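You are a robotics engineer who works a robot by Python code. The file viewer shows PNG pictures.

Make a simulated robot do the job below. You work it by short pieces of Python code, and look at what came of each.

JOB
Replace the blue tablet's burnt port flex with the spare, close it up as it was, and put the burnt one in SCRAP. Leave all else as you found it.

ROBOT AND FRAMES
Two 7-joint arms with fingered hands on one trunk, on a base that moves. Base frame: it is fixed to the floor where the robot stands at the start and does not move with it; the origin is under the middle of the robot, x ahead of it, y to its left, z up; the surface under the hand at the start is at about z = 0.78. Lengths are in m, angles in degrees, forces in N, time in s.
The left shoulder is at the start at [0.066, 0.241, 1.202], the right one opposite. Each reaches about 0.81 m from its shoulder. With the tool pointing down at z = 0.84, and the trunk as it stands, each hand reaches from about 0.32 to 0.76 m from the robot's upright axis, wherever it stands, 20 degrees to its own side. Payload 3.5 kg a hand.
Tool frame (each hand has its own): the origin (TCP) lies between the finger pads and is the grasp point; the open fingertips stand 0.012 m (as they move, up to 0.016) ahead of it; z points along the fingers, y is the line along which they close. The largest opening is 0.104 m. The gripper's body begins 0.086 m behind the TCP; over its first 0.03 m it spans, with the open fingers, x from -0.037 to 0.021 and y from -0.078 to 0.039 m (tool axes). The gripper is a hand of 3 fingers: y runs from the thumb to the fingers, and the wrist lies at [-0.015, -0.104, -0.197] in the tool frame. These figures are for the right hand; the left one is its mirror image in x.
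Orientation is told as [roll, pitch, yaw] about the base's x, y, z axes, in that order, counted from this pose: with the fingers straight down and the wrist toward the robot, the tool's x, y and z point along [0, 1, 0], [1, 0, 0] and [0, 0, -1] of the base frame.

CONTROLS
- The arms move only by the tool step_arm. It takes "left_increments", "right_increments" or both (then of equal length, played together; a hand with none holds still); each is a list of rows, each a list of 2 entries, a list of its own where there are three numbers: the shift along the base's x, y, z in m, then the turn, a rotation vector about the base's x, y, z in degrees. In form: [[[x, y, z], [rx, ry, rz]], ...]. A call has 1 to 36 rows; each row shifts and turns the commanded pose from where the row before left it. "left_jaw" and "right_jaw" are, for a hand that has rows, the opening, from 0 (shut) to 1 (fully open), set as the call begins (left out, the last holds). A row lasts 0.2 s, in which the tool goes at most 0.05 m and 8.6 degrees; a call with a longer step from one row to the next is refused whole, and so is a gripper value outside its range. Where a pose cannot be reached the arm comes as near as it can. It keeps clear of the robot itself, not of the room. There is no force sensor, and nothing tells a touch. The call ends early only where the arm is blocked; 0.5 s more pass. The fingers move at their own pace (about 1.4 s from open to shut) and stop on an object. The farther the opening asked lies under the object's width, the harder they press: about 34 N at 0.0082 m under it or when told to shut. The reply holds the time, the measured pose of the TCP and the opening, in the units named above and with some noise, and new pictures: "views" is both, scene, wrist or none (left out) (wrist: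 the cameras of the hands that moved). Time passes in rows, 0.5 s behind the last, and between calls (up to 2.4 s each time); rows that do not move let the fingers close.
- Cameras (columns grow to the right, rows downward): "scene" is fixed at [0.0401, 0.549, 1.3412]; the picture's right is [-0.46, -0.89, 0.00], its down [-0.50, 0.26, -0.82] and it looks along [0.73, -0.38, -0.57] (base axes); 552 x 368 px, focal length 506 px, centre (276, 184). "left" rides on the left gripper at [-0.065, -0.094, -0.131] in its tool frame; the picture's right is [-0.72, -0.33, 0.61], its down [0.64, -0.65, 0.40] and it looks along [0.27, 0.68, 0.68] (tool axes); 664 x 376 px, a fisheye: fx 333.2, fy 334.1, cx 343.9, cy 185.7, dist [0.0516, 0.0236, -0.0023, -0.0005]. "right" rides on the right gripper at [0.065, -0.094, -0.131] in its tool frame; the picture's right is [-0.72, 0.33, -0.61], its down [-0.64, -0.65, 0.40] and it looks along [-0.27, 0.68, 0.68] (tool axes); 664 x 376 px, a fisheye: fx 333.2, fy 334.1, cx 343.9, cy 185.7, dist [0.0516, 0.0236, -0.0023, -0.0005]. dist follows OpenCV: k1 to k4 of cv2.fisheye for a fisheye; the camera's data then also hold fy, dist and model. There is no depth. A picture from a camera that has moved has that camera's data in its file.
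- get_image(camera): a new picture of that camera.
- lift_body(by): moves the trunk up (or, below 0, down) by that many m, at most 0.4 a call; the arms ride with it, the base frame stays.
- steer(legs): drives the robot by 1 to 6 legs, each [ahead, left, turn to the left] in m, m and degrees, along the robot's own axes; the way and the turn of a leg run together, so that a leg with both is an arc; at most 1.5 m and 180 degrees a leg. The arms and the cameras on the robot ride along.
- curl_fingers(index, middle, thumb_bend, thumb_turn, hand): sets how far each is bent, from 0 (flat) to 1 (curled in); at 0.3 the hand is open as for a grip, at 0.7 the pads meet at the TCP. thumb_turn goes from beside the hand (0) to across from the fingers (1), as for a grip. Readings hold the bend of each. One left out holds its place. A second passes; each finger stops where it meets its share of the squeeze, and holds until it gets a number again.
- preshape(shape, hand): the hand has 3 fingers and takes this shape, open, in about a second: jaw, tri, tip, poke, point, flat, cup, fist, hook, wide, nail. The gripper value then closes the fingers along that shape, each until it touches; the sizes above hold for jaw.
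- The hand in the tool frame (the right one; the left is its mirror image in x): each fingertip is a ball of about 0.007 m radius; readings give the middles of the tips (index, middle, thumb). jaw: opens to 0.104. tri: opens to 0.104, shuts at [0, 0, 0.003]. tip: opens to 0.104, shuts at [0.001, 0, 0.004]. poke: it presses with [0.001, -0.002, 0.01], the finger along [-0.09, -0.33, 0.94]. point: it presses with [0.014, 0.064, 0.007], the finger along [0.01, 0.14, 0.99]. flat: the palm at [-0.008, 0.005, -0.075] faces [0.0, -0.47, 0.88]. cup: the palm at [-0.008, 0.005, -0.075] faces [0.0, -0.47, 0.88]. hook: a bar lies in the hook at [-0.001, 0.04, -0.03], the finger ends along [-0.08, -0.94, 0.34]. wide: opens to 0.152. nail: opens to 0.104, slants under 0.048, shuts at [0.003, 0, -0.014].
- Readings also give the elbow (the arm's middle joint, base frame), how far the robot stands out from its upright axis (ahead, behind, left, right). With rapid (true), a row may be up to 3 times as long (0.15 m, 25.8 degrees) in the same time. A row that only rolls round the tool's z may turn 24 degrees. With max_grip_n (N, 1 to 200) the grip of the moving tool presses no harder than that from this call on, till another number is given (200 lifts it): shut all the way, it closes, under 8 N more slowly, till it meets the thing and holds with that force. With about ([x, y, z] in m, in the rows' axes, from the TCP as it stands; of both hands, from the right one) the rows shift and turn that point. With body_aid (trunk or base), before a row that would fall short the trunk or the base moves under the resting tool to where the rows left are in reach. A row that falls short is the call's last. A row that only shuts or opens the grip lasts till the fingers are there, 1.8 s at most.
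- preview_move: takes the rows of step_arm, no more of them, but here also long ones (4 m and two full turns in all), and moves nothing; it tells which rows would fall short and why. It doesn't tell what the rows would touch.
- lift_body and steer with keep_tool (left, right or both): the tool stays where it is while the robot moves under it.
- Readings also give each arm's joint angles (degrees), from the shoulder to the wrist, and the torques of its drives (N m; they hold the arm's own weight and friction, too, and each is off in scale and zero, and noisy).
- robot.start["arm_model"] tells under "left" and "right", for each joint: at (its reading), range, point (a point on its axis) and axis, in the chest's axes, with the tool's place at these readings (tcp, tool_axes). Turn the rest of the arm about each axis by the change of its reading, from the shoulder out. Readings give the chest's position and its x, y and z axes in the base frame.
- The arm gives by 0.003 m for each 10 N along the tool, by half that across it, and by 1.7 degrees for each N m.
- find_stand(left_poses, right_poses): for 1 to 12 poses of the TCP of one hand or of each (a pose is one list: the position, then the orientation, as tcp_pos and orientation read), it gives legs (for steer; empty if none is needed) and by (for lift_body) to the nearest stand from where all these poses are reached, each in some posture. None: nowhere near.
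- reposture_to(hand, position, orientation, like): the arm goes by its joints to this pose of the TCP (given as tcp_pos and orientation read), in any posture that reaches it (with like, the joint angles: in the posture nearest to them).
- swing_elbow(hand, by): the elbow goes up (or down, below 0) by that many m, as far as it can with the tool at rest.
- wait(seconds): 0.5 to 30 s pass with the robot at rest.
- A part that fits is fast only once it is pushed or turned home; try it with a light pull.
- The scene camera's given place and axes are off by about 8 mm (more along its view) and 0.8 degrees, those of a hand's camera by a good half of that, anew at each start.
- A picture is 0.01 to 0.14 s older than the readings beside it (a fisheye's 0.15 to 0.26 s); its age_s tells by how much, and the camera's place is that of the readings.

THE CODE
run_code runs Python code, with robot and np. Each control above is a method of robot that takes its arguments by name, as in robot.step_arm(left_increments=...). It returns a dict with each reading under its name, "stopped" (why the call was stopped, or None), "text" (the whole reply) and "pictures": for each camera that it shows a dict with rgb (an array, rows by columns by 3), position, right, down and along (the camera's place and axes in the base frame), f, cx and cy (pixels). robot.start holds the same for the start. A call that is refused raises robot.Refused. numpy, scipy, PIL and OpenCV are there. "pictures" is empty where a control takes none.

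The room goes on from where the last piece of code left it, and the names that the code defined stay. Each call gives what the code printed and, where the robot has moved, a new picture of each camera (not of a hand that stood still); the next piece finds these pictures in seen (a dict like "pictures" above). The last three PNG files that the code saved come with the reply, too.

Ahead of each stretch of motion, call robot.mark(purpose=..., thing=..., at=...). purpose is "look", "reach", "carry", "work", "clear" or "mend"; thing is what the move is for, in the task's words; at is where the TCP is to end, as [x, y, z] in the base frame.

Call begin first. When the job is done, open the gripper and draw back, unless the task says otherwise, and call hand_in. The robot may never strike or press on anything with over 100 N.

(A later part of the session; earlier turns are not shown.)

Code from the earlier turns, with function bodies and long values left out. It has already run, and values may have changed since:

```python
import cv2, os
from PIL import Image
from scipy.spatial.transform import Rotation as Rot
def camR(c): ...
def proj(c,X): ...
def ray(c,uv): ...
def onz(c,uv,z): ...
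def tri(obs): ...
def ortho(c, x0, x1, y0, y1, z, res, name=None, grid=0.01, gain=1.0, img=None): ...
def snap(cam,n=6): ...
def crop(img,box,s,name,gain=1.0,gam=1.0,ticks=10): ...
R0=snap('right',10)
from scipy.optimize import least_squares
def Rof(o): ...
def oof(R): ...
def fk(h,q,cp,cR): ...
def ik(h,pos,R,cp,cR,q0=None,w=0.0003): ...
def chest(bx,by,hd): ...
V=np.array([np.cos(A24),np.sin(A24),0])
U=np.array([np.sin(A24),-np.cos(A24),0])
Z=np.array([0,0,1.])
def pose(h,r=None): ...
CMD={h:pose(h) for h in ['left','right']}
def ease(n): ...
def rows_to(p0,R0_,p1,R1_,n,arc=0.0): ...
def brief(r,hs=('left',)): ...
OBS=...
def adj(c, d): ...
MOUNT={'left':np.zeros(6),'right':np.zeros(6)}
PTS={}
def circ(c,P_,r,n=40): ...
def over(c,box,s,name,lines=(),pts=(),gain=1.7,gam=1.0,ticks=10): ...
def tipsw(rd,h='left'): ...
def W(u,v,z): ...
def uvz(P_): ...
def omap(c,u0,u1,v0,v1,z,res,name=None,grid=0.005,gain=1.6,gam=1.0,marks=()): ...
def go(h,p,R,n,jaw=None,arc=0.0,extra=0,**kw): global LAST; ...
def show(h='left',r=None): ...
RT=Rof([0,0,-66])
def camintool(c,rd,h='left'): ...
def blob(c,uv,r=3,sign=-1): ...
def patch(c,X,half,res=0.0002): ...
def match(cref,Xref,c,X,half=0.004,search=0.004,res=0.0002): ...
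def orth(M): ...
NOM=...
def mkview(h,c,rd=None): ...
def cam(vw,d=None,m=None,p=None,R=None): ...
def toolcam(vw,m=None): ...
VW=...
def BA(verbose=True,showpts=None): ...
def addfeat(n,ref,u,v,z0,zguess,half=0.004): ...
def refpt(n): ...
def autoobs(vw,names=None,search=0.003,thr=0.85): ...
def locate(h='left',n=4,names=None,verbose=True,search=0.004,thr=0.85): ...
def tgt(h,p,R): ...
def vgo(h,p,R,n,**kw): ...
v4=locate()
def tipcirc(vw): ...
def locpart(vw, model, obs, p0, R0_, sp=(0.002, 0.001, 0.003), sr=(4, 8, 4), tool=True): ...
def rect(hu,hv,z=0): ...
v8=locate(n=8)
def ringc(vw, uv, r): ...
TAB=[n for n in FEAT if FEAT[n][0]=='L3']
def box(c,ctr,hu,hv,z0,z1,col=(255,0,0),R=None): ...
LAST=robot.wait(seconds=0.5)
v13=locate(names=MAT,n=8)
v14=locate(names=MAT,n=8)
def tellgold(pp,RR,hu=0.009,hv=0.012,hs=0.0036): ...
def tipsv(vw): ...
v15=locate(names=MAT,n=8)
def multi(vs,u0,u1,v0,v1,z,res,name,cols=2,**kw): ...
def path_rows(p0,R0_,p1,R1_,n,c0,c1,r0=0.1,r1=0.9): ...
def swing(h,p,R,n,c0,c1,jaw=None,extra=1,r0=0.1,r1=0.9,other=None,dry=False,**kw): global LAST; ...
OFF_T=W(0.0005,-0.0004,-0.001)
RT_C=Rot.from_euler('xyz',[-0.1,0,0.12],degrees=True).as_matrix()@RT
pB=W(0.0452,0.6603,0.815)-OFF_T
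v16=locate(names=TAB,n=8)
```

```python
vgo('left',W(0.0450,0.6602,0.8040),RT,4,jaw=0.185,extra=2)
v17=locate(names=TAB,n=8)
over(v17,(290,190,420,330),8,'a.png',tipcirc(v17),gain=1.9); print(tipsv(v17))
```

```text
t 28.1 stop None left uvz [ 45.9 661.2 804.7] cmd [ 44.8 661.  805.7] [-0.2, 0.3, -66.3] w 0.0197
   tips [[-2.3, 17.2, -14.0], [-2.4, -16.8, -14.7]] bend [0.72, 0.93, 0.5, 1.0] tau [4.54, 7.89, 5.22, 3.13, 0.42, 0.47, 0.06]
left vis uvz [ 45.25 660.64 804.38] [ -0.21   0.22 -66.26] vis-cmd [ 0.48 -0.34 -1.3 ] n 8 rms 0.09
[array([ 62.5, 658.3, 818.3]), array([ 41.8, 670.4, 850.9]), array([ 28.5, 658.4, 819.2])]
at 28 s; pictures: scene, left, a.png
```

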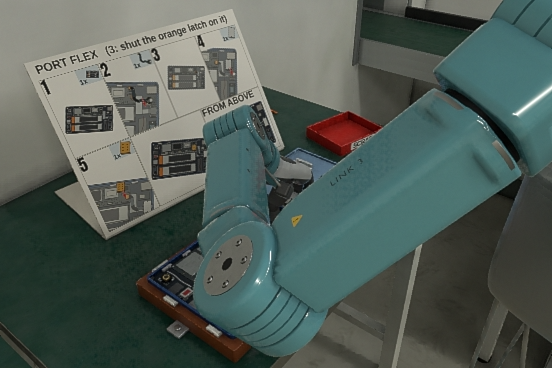

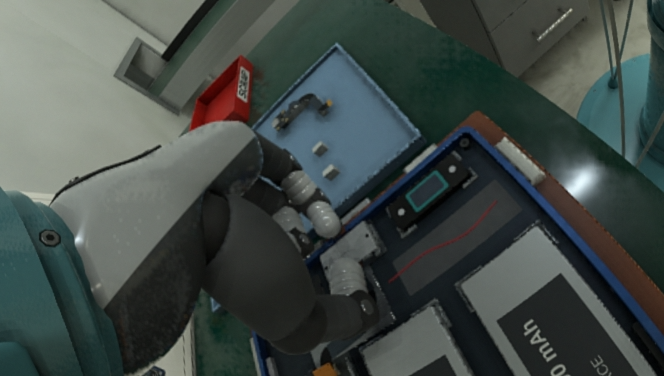

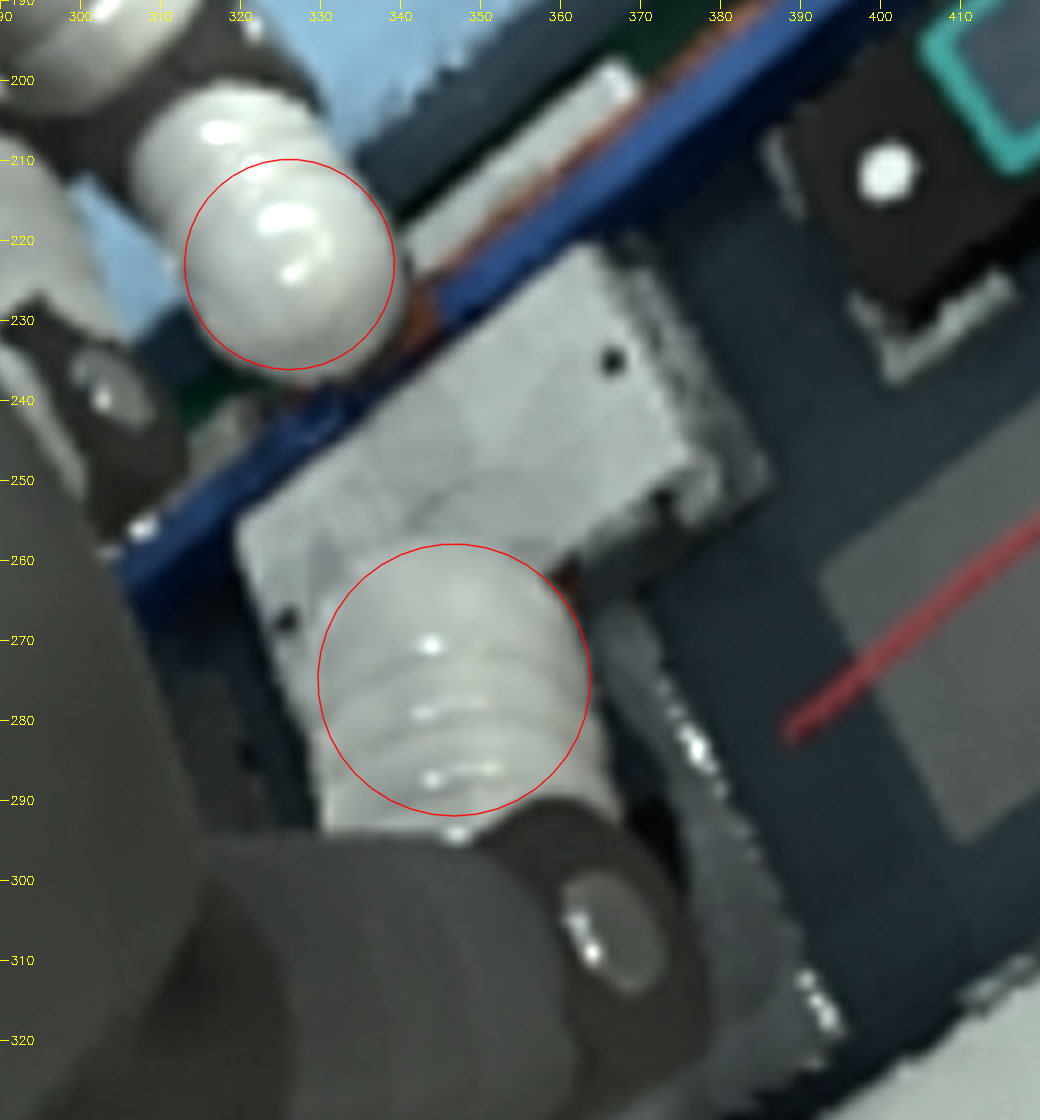

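```python
go('left',CMD['left'][0]-0.0011*Z-0.0003*V,CMD['left'][1],1)
robot.mark(purpose="work",thing="silver port bracket of the blue tablet",at=CMD['left'][0].tolist())
go('left',CMD['left'][0],CMD['left'][1],1,jaw=0.0,extra=1,max_grip_n=6)
v18=locate(names=TAB,n=8)
over(v18,(290,190,420,330),8,'a.png',tipcirc(v18),gain=1.9); print(tipsv(v18))
```

```text
t 28.7 stop None left uvz [ 45.1 660.  804.3] cmd [ 44.8 660.7 804.6] [-0.2, 0.3, -66.3] w 0.0206
   tips [[-2.3, 17.2, -14.0], [-3.1, -16.4, -15.7]] bend [0.72, 0.93, 0.5, 1.0] tau [4.53, 7.28, 4.57, 2.38, 0.29, 0.37, -0.01]
t 30.2 stop None left uvz [ 45.1 660.4 804.8] cmd [ 44.8 660.7 804.6] [-0.1, 0.2, -66.3] w 0.0084
   tips [[-2.7, 13.7, -14.2], [-2.1, -8.9, -14.5]] bend [0.74, 0.93, 0.5, 1.0] tau [3.7, 7.73, 4.21, 2.36, 0.27, 0.03, 0.0]
left vis uvz [ 45.5  660.89 804.36] [ -0.16   0.15 -66.25] vis-cmd [ 0.73  0.21 -0.22] n 8 rms 0.11
[array([ 59.2, 658.2, 818.5]), array([ 42. , 670.6, 850.8]), array([ 36.6, 658.9, 818.9])]
at 30 s; pictures: scene, left, a.png
```

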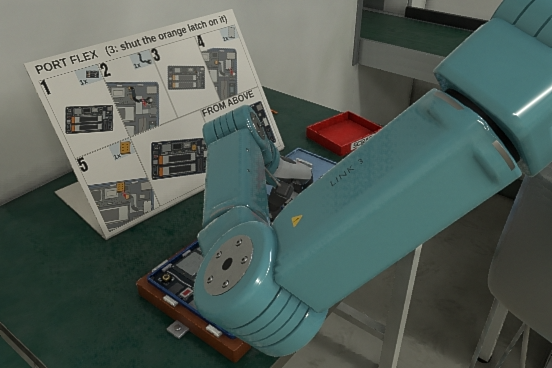

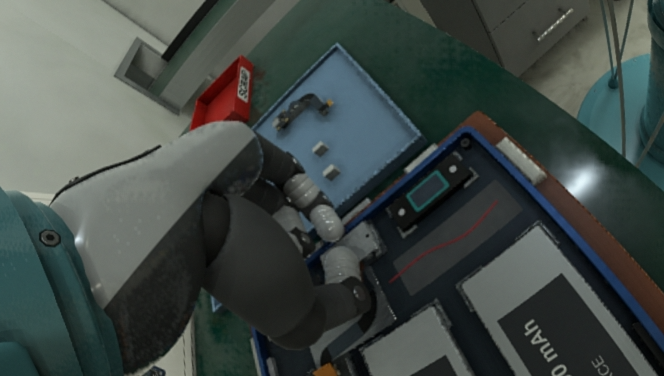

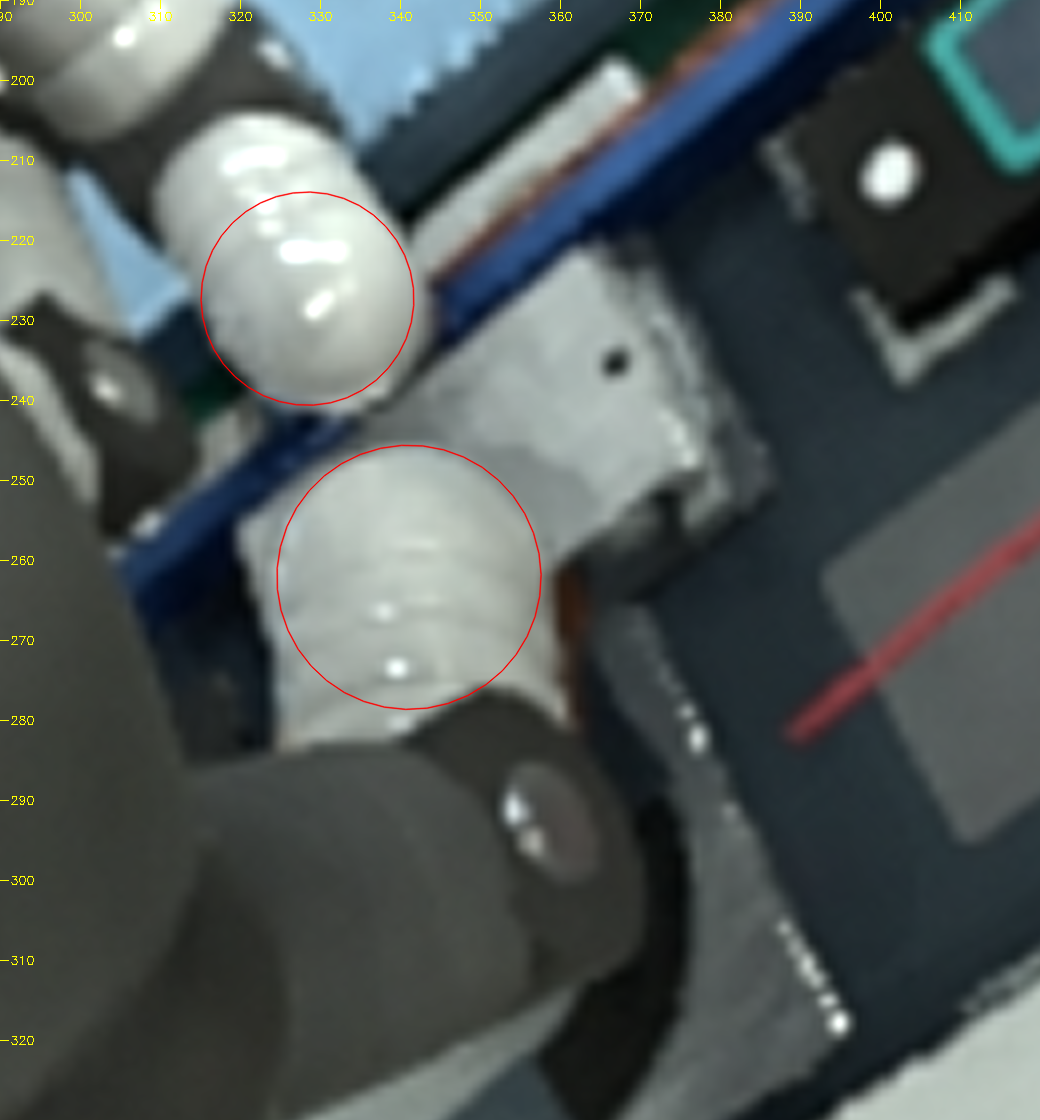

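```python
avg=np.mean([v['rgb'] for v in (v13,v14,v15)],0)
a=crop(avg,(305,200,350,245),15,None,gain=2.0,ticks=5)
b=crop(v8['rgb'],(312,213,357,258),15,None,gain=2.2,ticks=5)
c_=crop(v17['rgb'],(310,207,355,252),15,None,gain=2.6,gam=0.8,ticks=5)
d=crop(v18['rgb'],(310,207,355,252),15,None,gain=2.6,gam=0.8,ticks=5)
Image.fromarray(np.vstack([np.hstack([a,b]),np.hstack([c_,d])])).save('a.png')
tc=toolcam(v15); t=np.array(v15['rd']['left_fingertips'][0])
for dd in np.eye(3)*0.001: print(proj(tc,t+dd)-proj(tc,t))
crop(R0['rgb'],(340,150,420,215),12,'b.png',gain=1.6)
```

```text
[[-1.3019  1.1161]]
[[-0.5368 -1.3273]]
[[1.1829 0.6237]]
at 30 s; pictures: a.png, b.png
```

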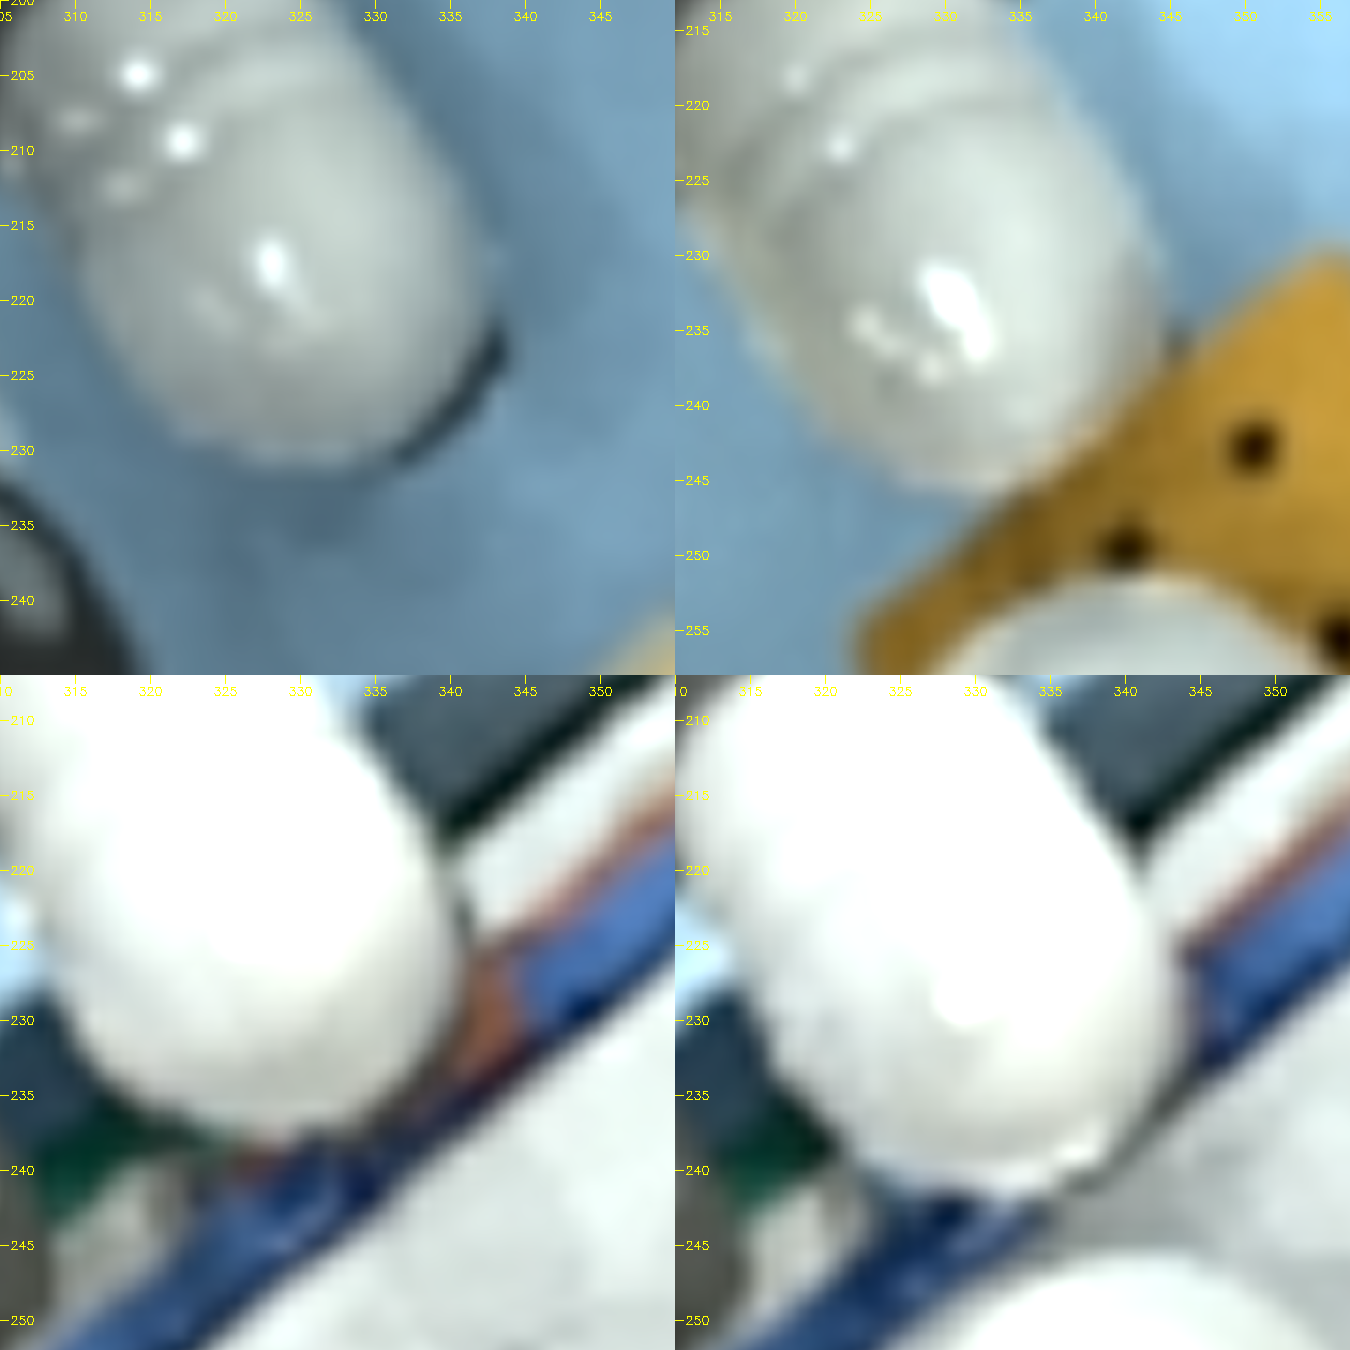

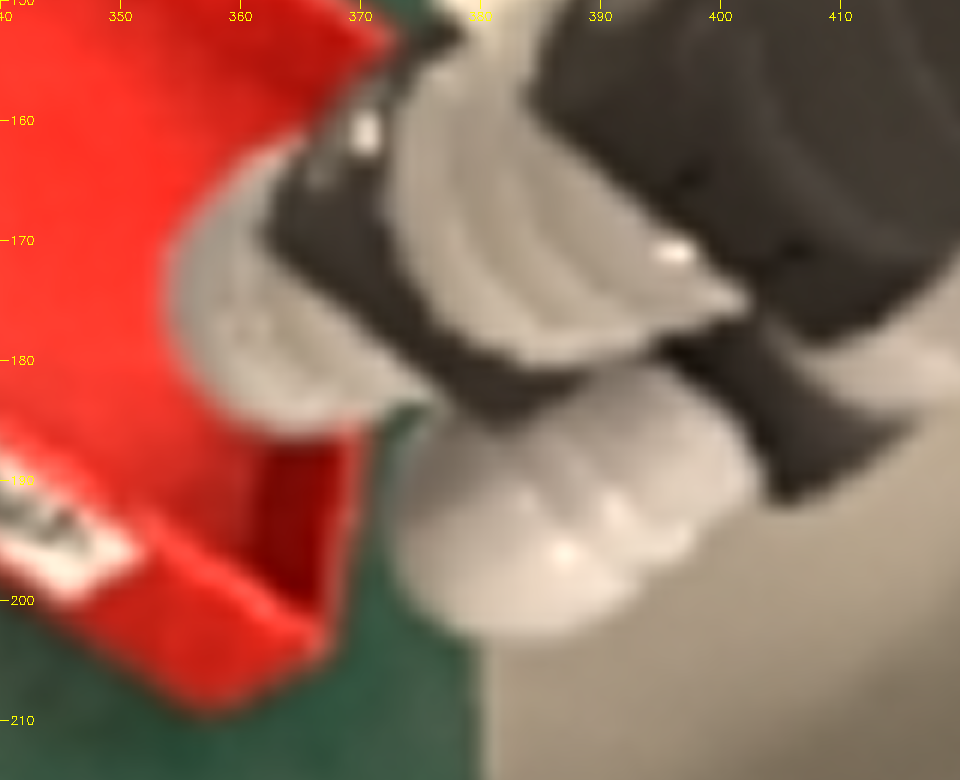

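```python
ims=[omap(cam(v),0.045,0.075,0.643,0.675,0.8095,0.00005,None,gain=2.6,gam=0.7,grid=0.002) for v in (v16,v17,v18)]
Image.fromarray(np.hstack(ims)).save('a.png')
def ballfit(vw,uv0,r0,ang=(-20,200)):
    # fit a circle to the fingertip's outline, strongest radial edge
    g=np.asarray(vw['rgb'],np.float32); pts=[]
    for a in np.radians(np.arange(ang[0],ang[1],5)):
        rr=np.arange(r0-3,r0+3,0.1); xs=(uv0[0]+rr*np.cos(a)).astype(np.float32); ys=(uv0[1]+rr*np.sin(a)).astype(np.float32)
        pr=cv2.remap(g,xs[None],ys[None],cv2.INTER_CUBIC)[0]; gr=np.linalg.norm(np.gradient(pr,axis=0),axis=1); k=gr.argmax(); pts.append((xs[k],ys[k]))
    pts=np.array(pts); s=least_squares(lambda q: np.hypot(*(pts-q[:2]).T)-q[2],[*uv0,r0],loss='soft_l1',f_scale=0.3); return s.x
for nm,v,uv in [('v15',v15,(324,218)),('v8',v8,(331,232.5)),('v17',v17,(328,224.5)),('v18',v18,(330.3,228.7)),('v4',v4,(324.7,219.3))]:
    print(nm,ballfit(v,uv,13,(-20,160)),proj(toolcam(v),np.array(v['rd']['left_fingertips'][0])),v['rd']['left_fingertips'][0],v['rd']['left_gripper_width'])
```

```text
v15 [324.509  219.9764  11.6089] [[325.728  218.9772]] [-0.0024, 0.0206, -0.0129] 0.027
v8 [331.3831 233.3707  12.706 ] [[330.7241 231.9149]] [-0.0029, 0.0103, -0.0141] 0.0097
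v17 [327.1102 223.9498  13.6721] [[326.1308 222.9925]] [-0.0023, 0.0172, -0.014] 0.0197
v18 [330.3972 228.6689  13.0598] [[328.3769 227.2616]] [-0.0027, 0.0137, -0.0142] 0.0084
v4 [324.4554 219.3751  12.8253] [[324.7682 220.5799]] [-0.0017, 0.0198, -0.0133] 0.027
at 30 s; pictures: a.png
```

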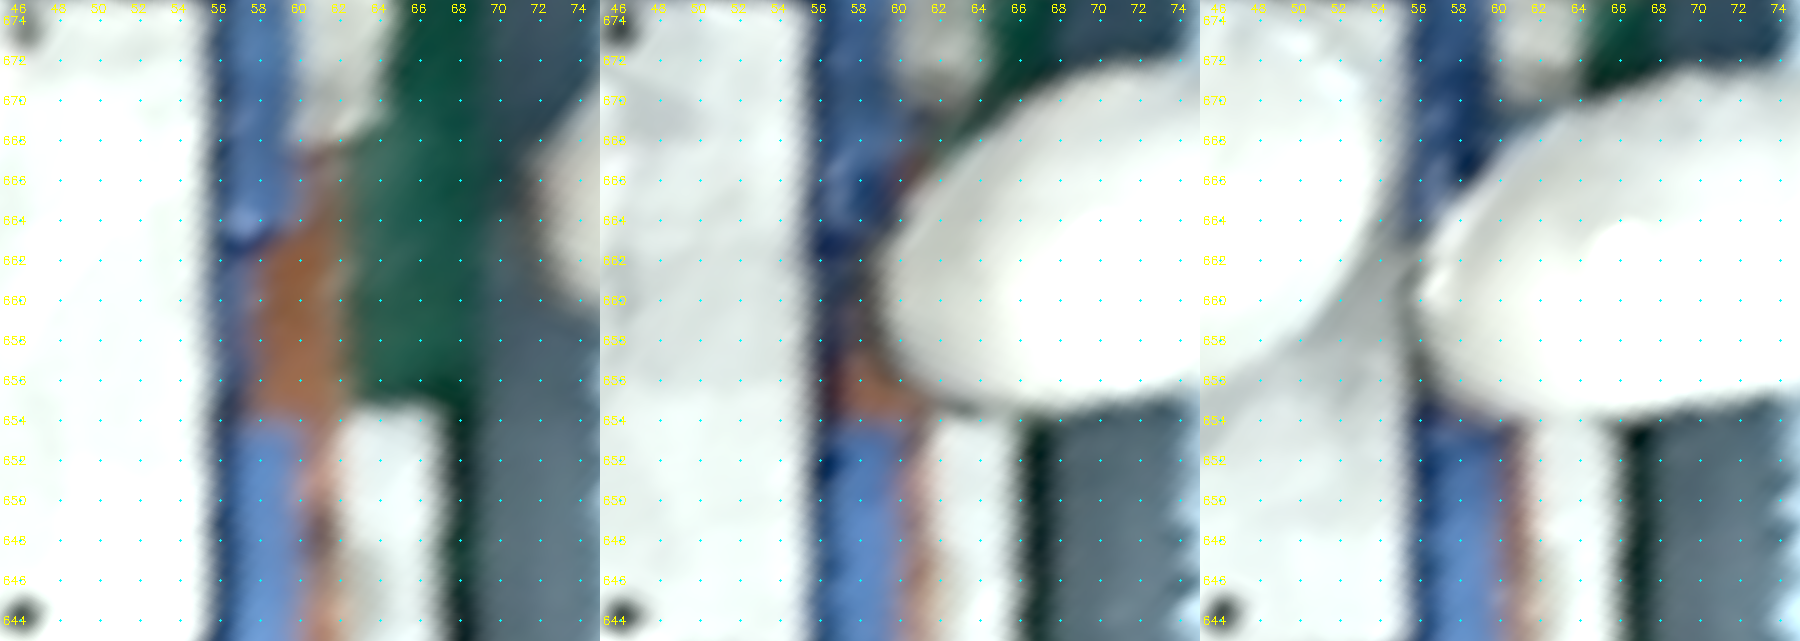

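```python
cp=np.array(LAST['chest position']); cR=np.array(LAST['chest axes']).T
HP=np.array([[0,0,0.011],[0.006,0.04,-0.03],[-0.011,0.05,-0.06],[0,-0.04,-0.02],[0,-0.06,-0.05],[0,-0.078,-0.1],[-0.037,0.039,-0.09],[0.021,0.039,-0.09],[-0.037,-0.078,-0.1],[0.021,-0.078,-0.1],[-0.015,-0.14,-0.17],[-0.015,-0.104,-0.197],[0.065,-0.115,-0.14],[0.085,-0.094,-0.13]])
def rpose(C,o):
    R=Rof(o); t,Rm=NOM['right']; return C-R@(t+Rm@MOUNT['right'][3:]),R
T1=W(0.045,0.658,0.812); T2=W(-0.008,0.695,0.812)
for C in [W(0.040,0.515,0.872)]:
  for o in [(0,-45,14),(0,-50,10),(0,-50,20),(0,-55,15),(10,-50,15),(-10,-50,15),(20,-50,0),(15,-45,5)]:
    p,R=rpose(C,o); c=cam(VW['R2'],p=p,R=R); pts=np.array([uvz(p+R@q) for q in HP])
    q,e,J=ik('right',p,R,cp,cR,q0=np.array([50,20,-60,90,40,-60,40.]))
    print(o,'tcp',(uvz(p)*1000).round(),'px',proj(c,T1)[0].round(),proj(c,T2)[0].round(),'minz %.3f'%pts[:,2].min(),'minu %.3f'%pts[:10,0].min(),q.round(),round(e,4),J[3].round(2))
print(LAST['right_joint angles'],LAST['left_elbow'])
```

```text
(0, -45, 14) tcp [132. 653. 847.] px [151. 199.] [ 88. 113.] minz 0.833 minu 0.090 [ 31. -12. -80.  74. -60. -66.  87.] 0.0 [ 0.39 -0.19  0.94]
(0, -50, 10) tcp [142. 647. 860.] px [112. 209.] [ 46. 121.] minz 0.842 minu 0.091 [ 29. -13. -80.  73. -68. -69.  89.] 0.0 [ 0.38 -0.19  0.94]
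(0, -50, 20) tcp [118. 663. 860.] px [159. 244.] [ 97. 158.] minz 0.842 minu 0.088 [ 33. -11. -81.  73. -64. -60.  90.] 0.0 [ 0.39 -0.2   0.94]
(0, -55, 15) tcp [130. 656. 873.] px [116. 251.] [ 51. 162.] minz 0.852 minu 0.090 [ 30. -12. -81.  73. -72. -65.  93.] 0.0 [ 0.38 -0.2   0.94]
(10, -50, 15) tcp [109. 667. 854.] px [182. 264.] [112. 187.] minz 0.836 minu 0.086 [ 33. -11. -81.  71. -66. -56.  99.] 0.0 [ 0.4  -0.2   0.94]
(-10, -50, 15) tcp [149. 642. 869.] px [ 92. 183.] [35. 86.] minz 0.851 minu 0.092 [ 28. -14. -79.  74. -69. -73.  81.] 0.0 [ 0.37 -0.19  0.94]
(20, -50, 0) tcp [126. 657. 850.] px [154. 261.] [ 72. 191.] minz 0.832 minu 0.087 [ 30. -12. -80.  70. -71. -62. 107.] 0.0 [ 0.38 -0.2   0.94]
(15, -45, 5) tcp [123. 656. 838.] px [172. 229.] [ 95. 158.] minz 0.823 minu 0.087 [ 31. -11. -80.  72. -63. -61. 100.] 0.0 [ 0.39 -0.2   0.94]
[89.3, 63.4, -87.5, 140.5, 55.4, -65.6, 53.2] [0.3298, 0.4193, 1.0035]
at 30 s; pictures: none, as the robot has not moved
```

```python
PR_OBS,RR_OBS=rpose(W(0.045,0.497,0.878),(0,-48,12))
print(uvz(PR_OBS)); c=cam(VW['R2'],p=PR_OBS,R=RR_OBS); print(proj(c,T1),proj(c,T2))
swing('right',PR_OBS,RR_OBS,12,W(-0.08,0.06,0),W(0.06,0,0.03),r0=0,r1=0.9,dry=True)
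```

```text
[0.1423 0.6323 0.8607]
[[122.0356 196.9621]] [[ 64.5497 119.1855]]
right_increments [[426, 470, 980], [409, 482, 977], [386, 500, 972], [355, 521, 962], [320, 545, 949], [282, 570, 932], [244, 592, 914], [211, 610, 896], [184, 622, 882], [163, 629, 872], [150, 632, 865], [142, 632, 861], [142, 632, 861]]
max 0.04845766568178359 5.5303431089219295
every row is in reach
right fingertips at the last pose, as now bent (base frame): [[0.674, 0.142, 0.901], [0.679, 0.125, 0.901], [0.598, 0.119, 0.815]]
at 30 s; pictures: scene
```

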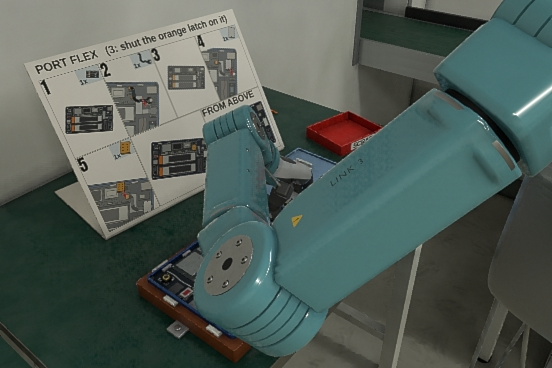

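```python
robot.mark(purpose="look",thing="nails at the silver port bracket, seen from the side",at=PR_OBS.tolist())
swing('right',PR_OBS,RR_OBS,12,W(-0.08,0.06,0),W(0.06,0,0.03),r0=0,r1=0.9,jaw=0.06,extra=2)
show('left'); print(LAST['right_joint angles'],LAST['right_elbow'],LAST['chest position'])
v19=locate(names=TAB,n=8)
r19=mkview('right',snap('right',12),LAST)
c=cam(r19)
over(r19,(40,90,190,240),8,'a.png',[(circ(c,cam(v19)['p']+cam(v19)['R']@np.array(LAST['left_fingertips'][i]),r),(255,0,0)) for i,r in[(0,0.007),(2,0.008)]],[(proj(c,PTS[n])[0],(0,255,0)) for n in PTS],gain=2)
```

```text
t 33.0 stop None right uvz [141.5 633.  861.1] cmd [142.3 632.3 860.7] [-0.1, -48.1, 12.1] w 0.0059
   tips [[6.5, 9.5, 3.3], [-0.4, -11.4, 3.5]] bend [0.68, 0.68, 0.68, 1.0] tau [11.61, -5.9, 3.64, 3.94, -0.61, 0.02, 0.1]
t 33.0 stop None left uvz [ 45.9 660.7 802.9] cmd [ 44.8 660.7 804.6] [-0.2, 0.2, -66.3] w 0.0057
   tips [[-2.5, 11.0, -14.2], [-3.6, -5.2, -17.3]] bend [0.74, 0.98, 1.0, 1.0] tau [3.76, 9.13, 4.93, 2.39, -0.03, -0.37, -0.04]
[48.0, -10.1, -102.9, 79.6, -43.4, -86.7, 98.2] [0.4509, -0.2034, 0.979] [0.2465, -0.0441, 1.2049]
left vis uvz [ 46.68 660.47 803.9 ] [ -0.15   0.13 -66.29] vis-cmd [ 1.91 -0.21 -0.68] n 9 rms 0.24
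at 33 s; pictures: scene, right, a.png
```

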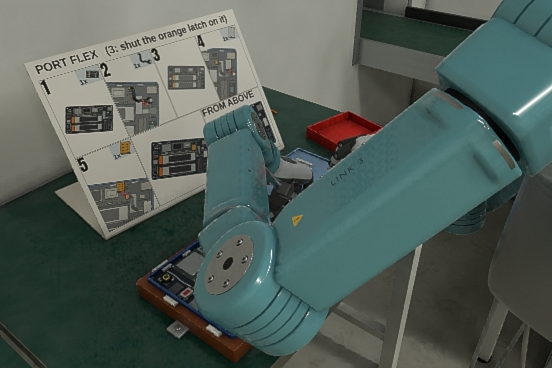

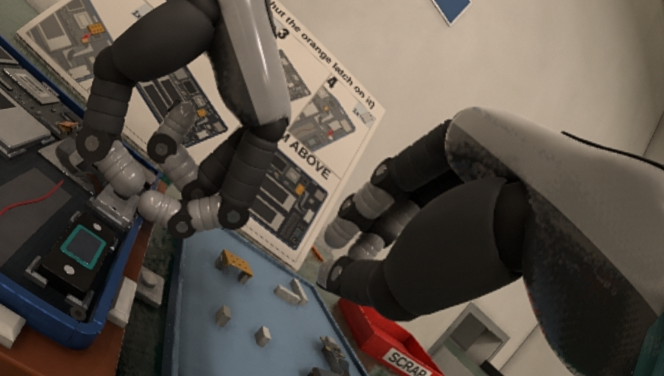

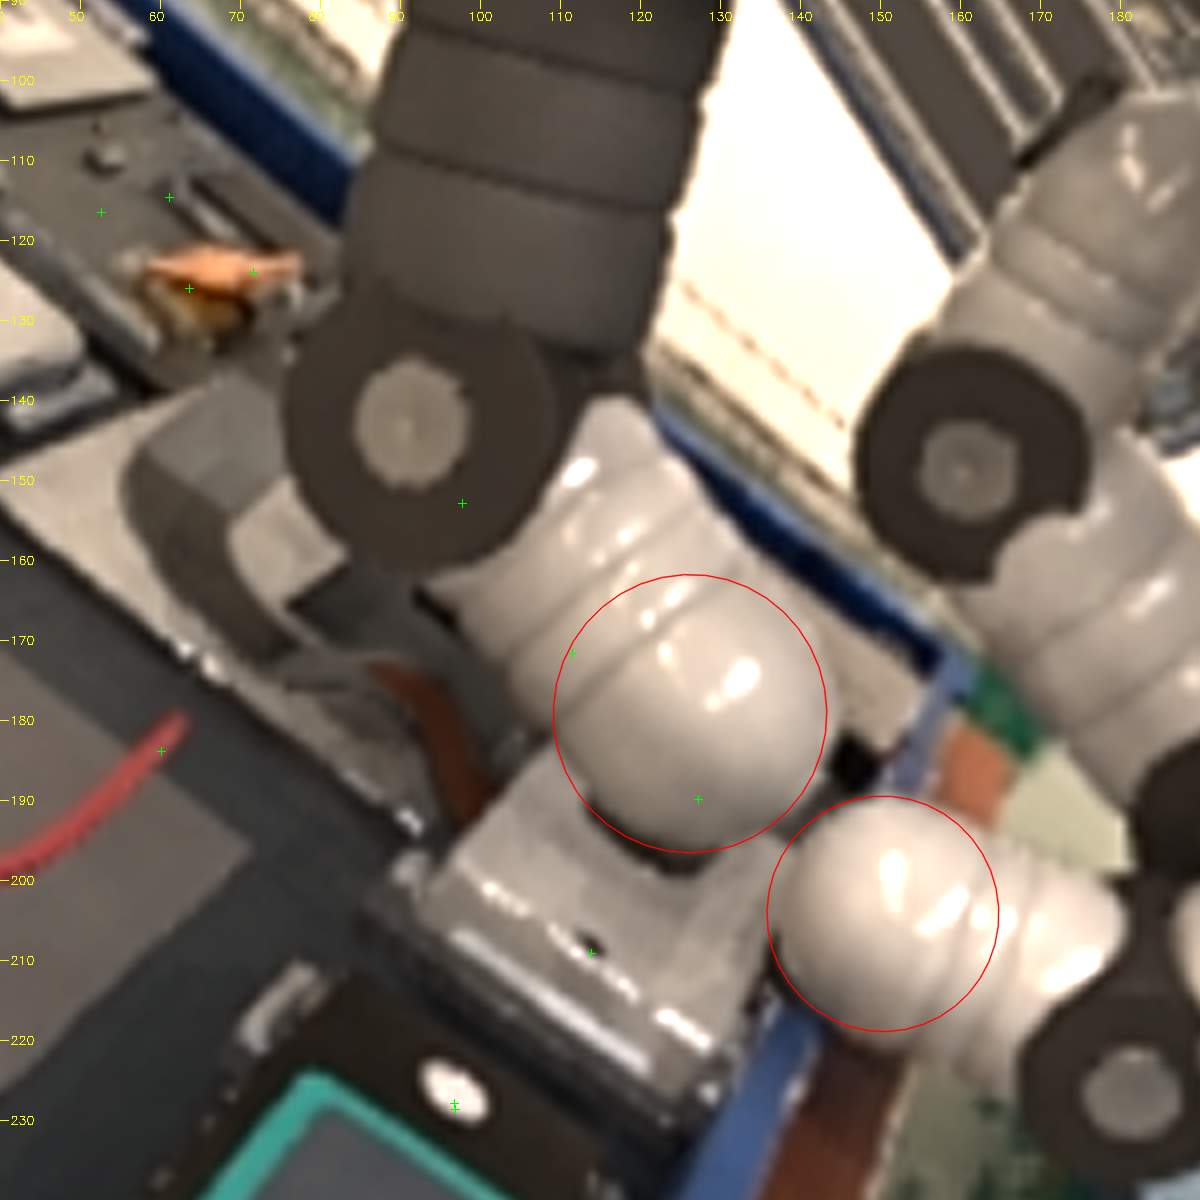

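```python
def vmap(c,u0,u1,z0,z1,v,res,name=None,grid=0.002,gain=1.8,gam=1.0,lab=2):
    # picture of the upright plane at v: right = +u, up = +z
    us=np.arange(u0,u1,res); zs=np.arange(z1,z0,-res); UU,ZZ=np.meshgrid(us,zs)
    uv=proj(c,UU.reshape(-1,1)*U+ZZ.reshape(-1,1)*Z+v*V).astype(np.float32)
    out=cv2.remap(np.asarray(c['rgb'],np.float32),uv[:,0].reshape(UU.shape),uv[:,1].reshape(UU.shape),cv2.INTER_CUBIC)
    out=np.ascontiguousarray((np.clip(out*gain/255,0,1)**gam*255).astype(np.uint8))
    if grid:
        gu=np.arange(np.ceil(u0/grid)*grid,u1,grid); gz=np.arange(np.ceil(z0/grid)*grid,z1,grid)
        for z in gz:
            r=int(round((z1-z)/res)); cv2.putText(out,'%d'%round(z*1000),(2,r+4),0,0.4,(255,255,0),1)
            for u in gu: cv2.circle(out,(int(round((u-u0)/res)),r),1,(0,255,255),-1)
        for u in gu[::lab]: cv2.putText(out,'%d'%round(u*1000),(int(round((u-u0)/res))-8,12),0,0.4,(255,255,0),1)
    if name: Image.fromarray(out).save(name)
    return out
VW['R19']=r19; VW['L19']=v19; OBS['L19']=dict(v19['obs']); VW['L16']=v16; OBS['L16']=dict(v16['obs']); OBS['L16']['b2']=tuple(blob(v16,(375.5,241.3)))
VW['L17']=v17; OBS['L17']=dict(v17['obs']); OBS['L17'].update(b2=tuple(blob(v17,(366.6,235.2))),b1=(326,267.6))
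crop(r19['rgb'],(0,60,130,330),4.5,'b.png',gain=2)
crop(r19['rgb'],(200,240,360,376),7,'c.png',gain=1.8)
vmap(cam(r19),0.012,0.080,0.795,0.835,0.658,0.00005,'a.png')
print(autoobs(r19,TAB,search=0.004,thr=0.6))
```

```text
{'w1': (np.float64(59.602522013398925), np.float64(182.76105562397655)), 'pad2': (np.float64(36.67362194429984), np.float64(150.27285321117643)), 'spk': (np.float64(84.40439351309834), np.float64(245.0498345805656)), 's1b': (np.float64(97.1369380881028), np.float64(227.00331877963657)), 's2b': (np.float64(69.27449891725126), np.float64(268.6831797797868))}
at 33 s; pictures: b.png, c.png, a.png
```

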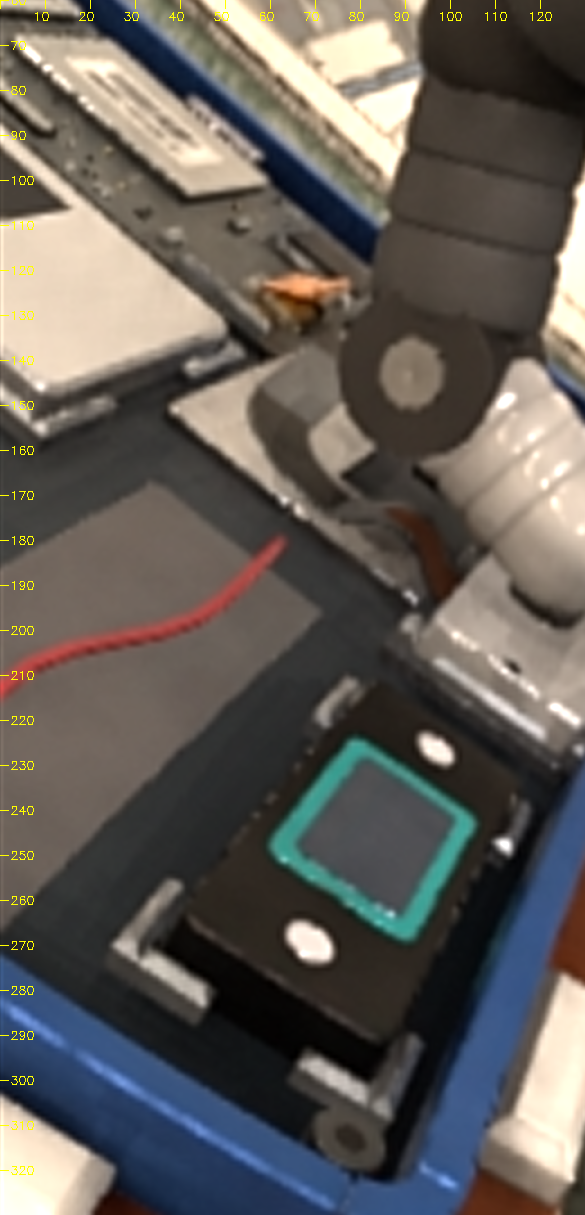

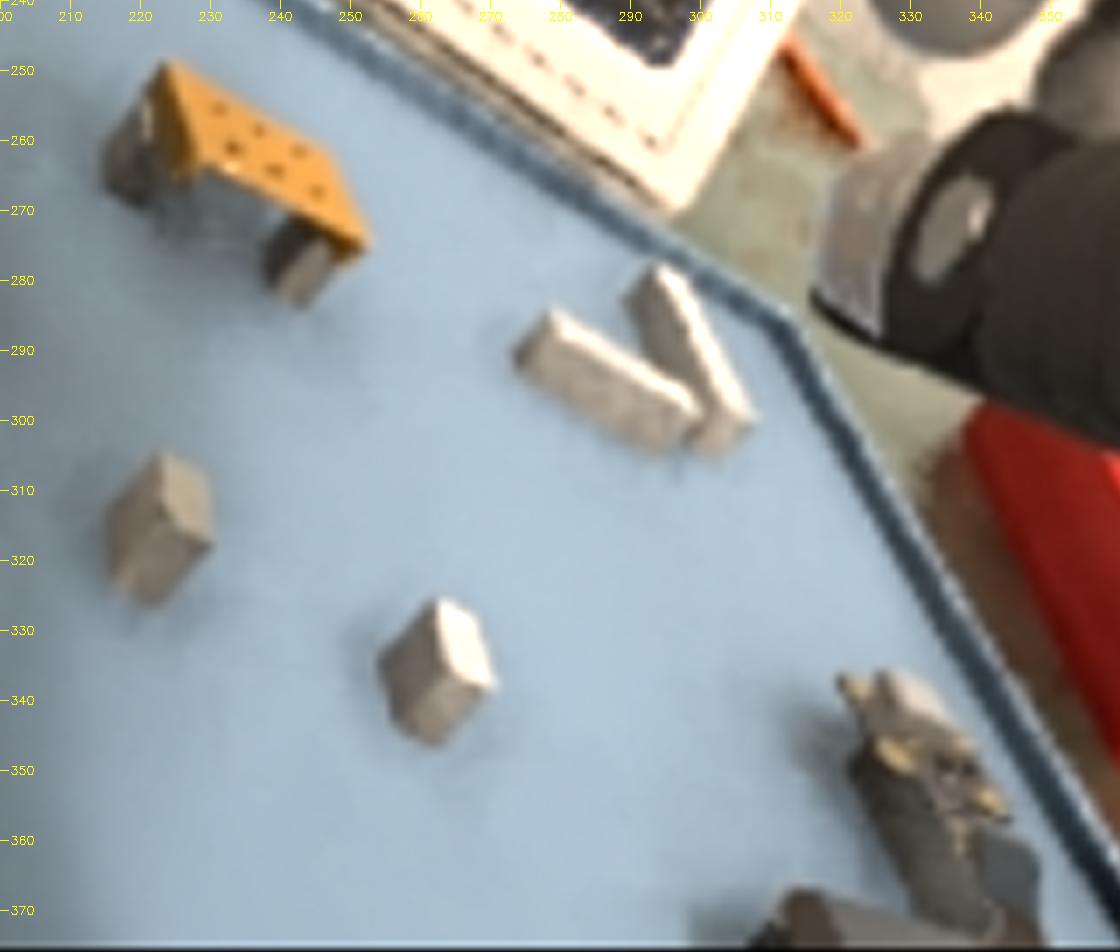

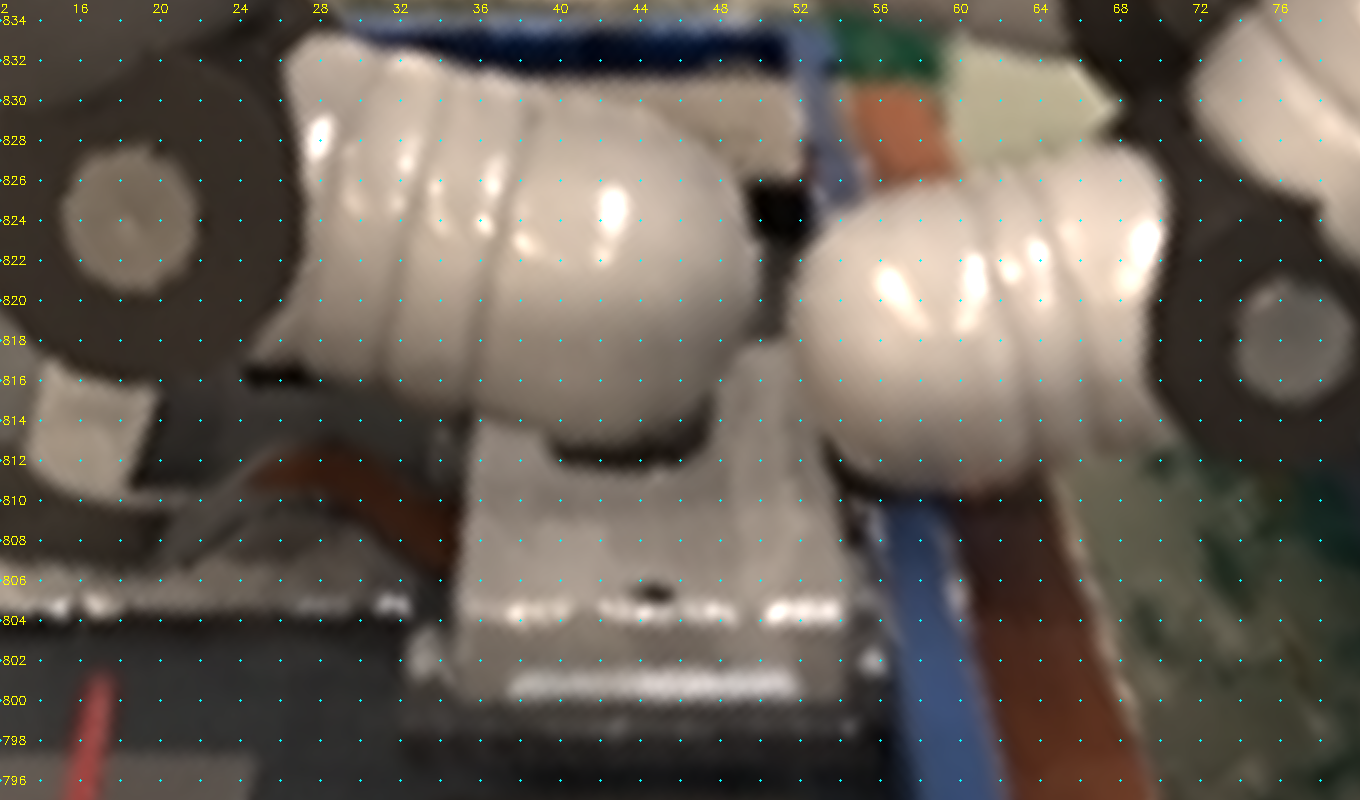

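```python
robot.mark(purpose="mend",thing="silver port bracket: let go to pinch it by its ends",at=(CMD['left'][0]+0.016*Z).tolist())
rows=[[[0,0,0],[0,0,0]]]+rows_to(*CMD['left'],CMD['left'][0]+0.016*Z,CMD['left'][1],3)+[[[0,0,0],[0,0,0]]]
LAST=robot.step_arm(left_increments=rows,left_jaw=0.335); CMD['left']=(CMD['left'][0]+0.016*Z,CMD['left'][1]); show()
v20=locate(names=TAB,n=8); r20=mkview('right',snap('right',12),LAST); print(tipsv(v20))
vmap(cam(r20),0.0,0.095,0.795,0.850,0.658,0.00007,'a.png',grid=0.002)
crop(r20['rgb'],(40,100,100,150),20,'b.png',gain=2,ticks=5)
```

```text
t 34.8 stop None left uvz [ 44.9 660.6 820.7] cmd [ 44.8 660.7 820.6] [-0.2, 0.3, -66.3] w 0.035
   tips [[-1.7, 24.1, -12.8], [-1.3, -24.8, -15.3]] bend [0.68, 0.93, 0.46, 1.0] tau [5.14, 8.35, 5.36, 2.8, 0.47, 0.45, 0.02]
left vis uvz [ 45.17 659.88 817.41] [ -0.11   0.22 -66.26] vis-cmd [ 0.39 -0.8  -3.17] n 9 rms 0.20
[array([ 69.3, 658.1, 830.1]), array([ 41.6, 668.7, 865.4]), array([ 20.4, 658.7, 832.8])]
at 35 s; pictures: scene, left, a.png, b.png
```

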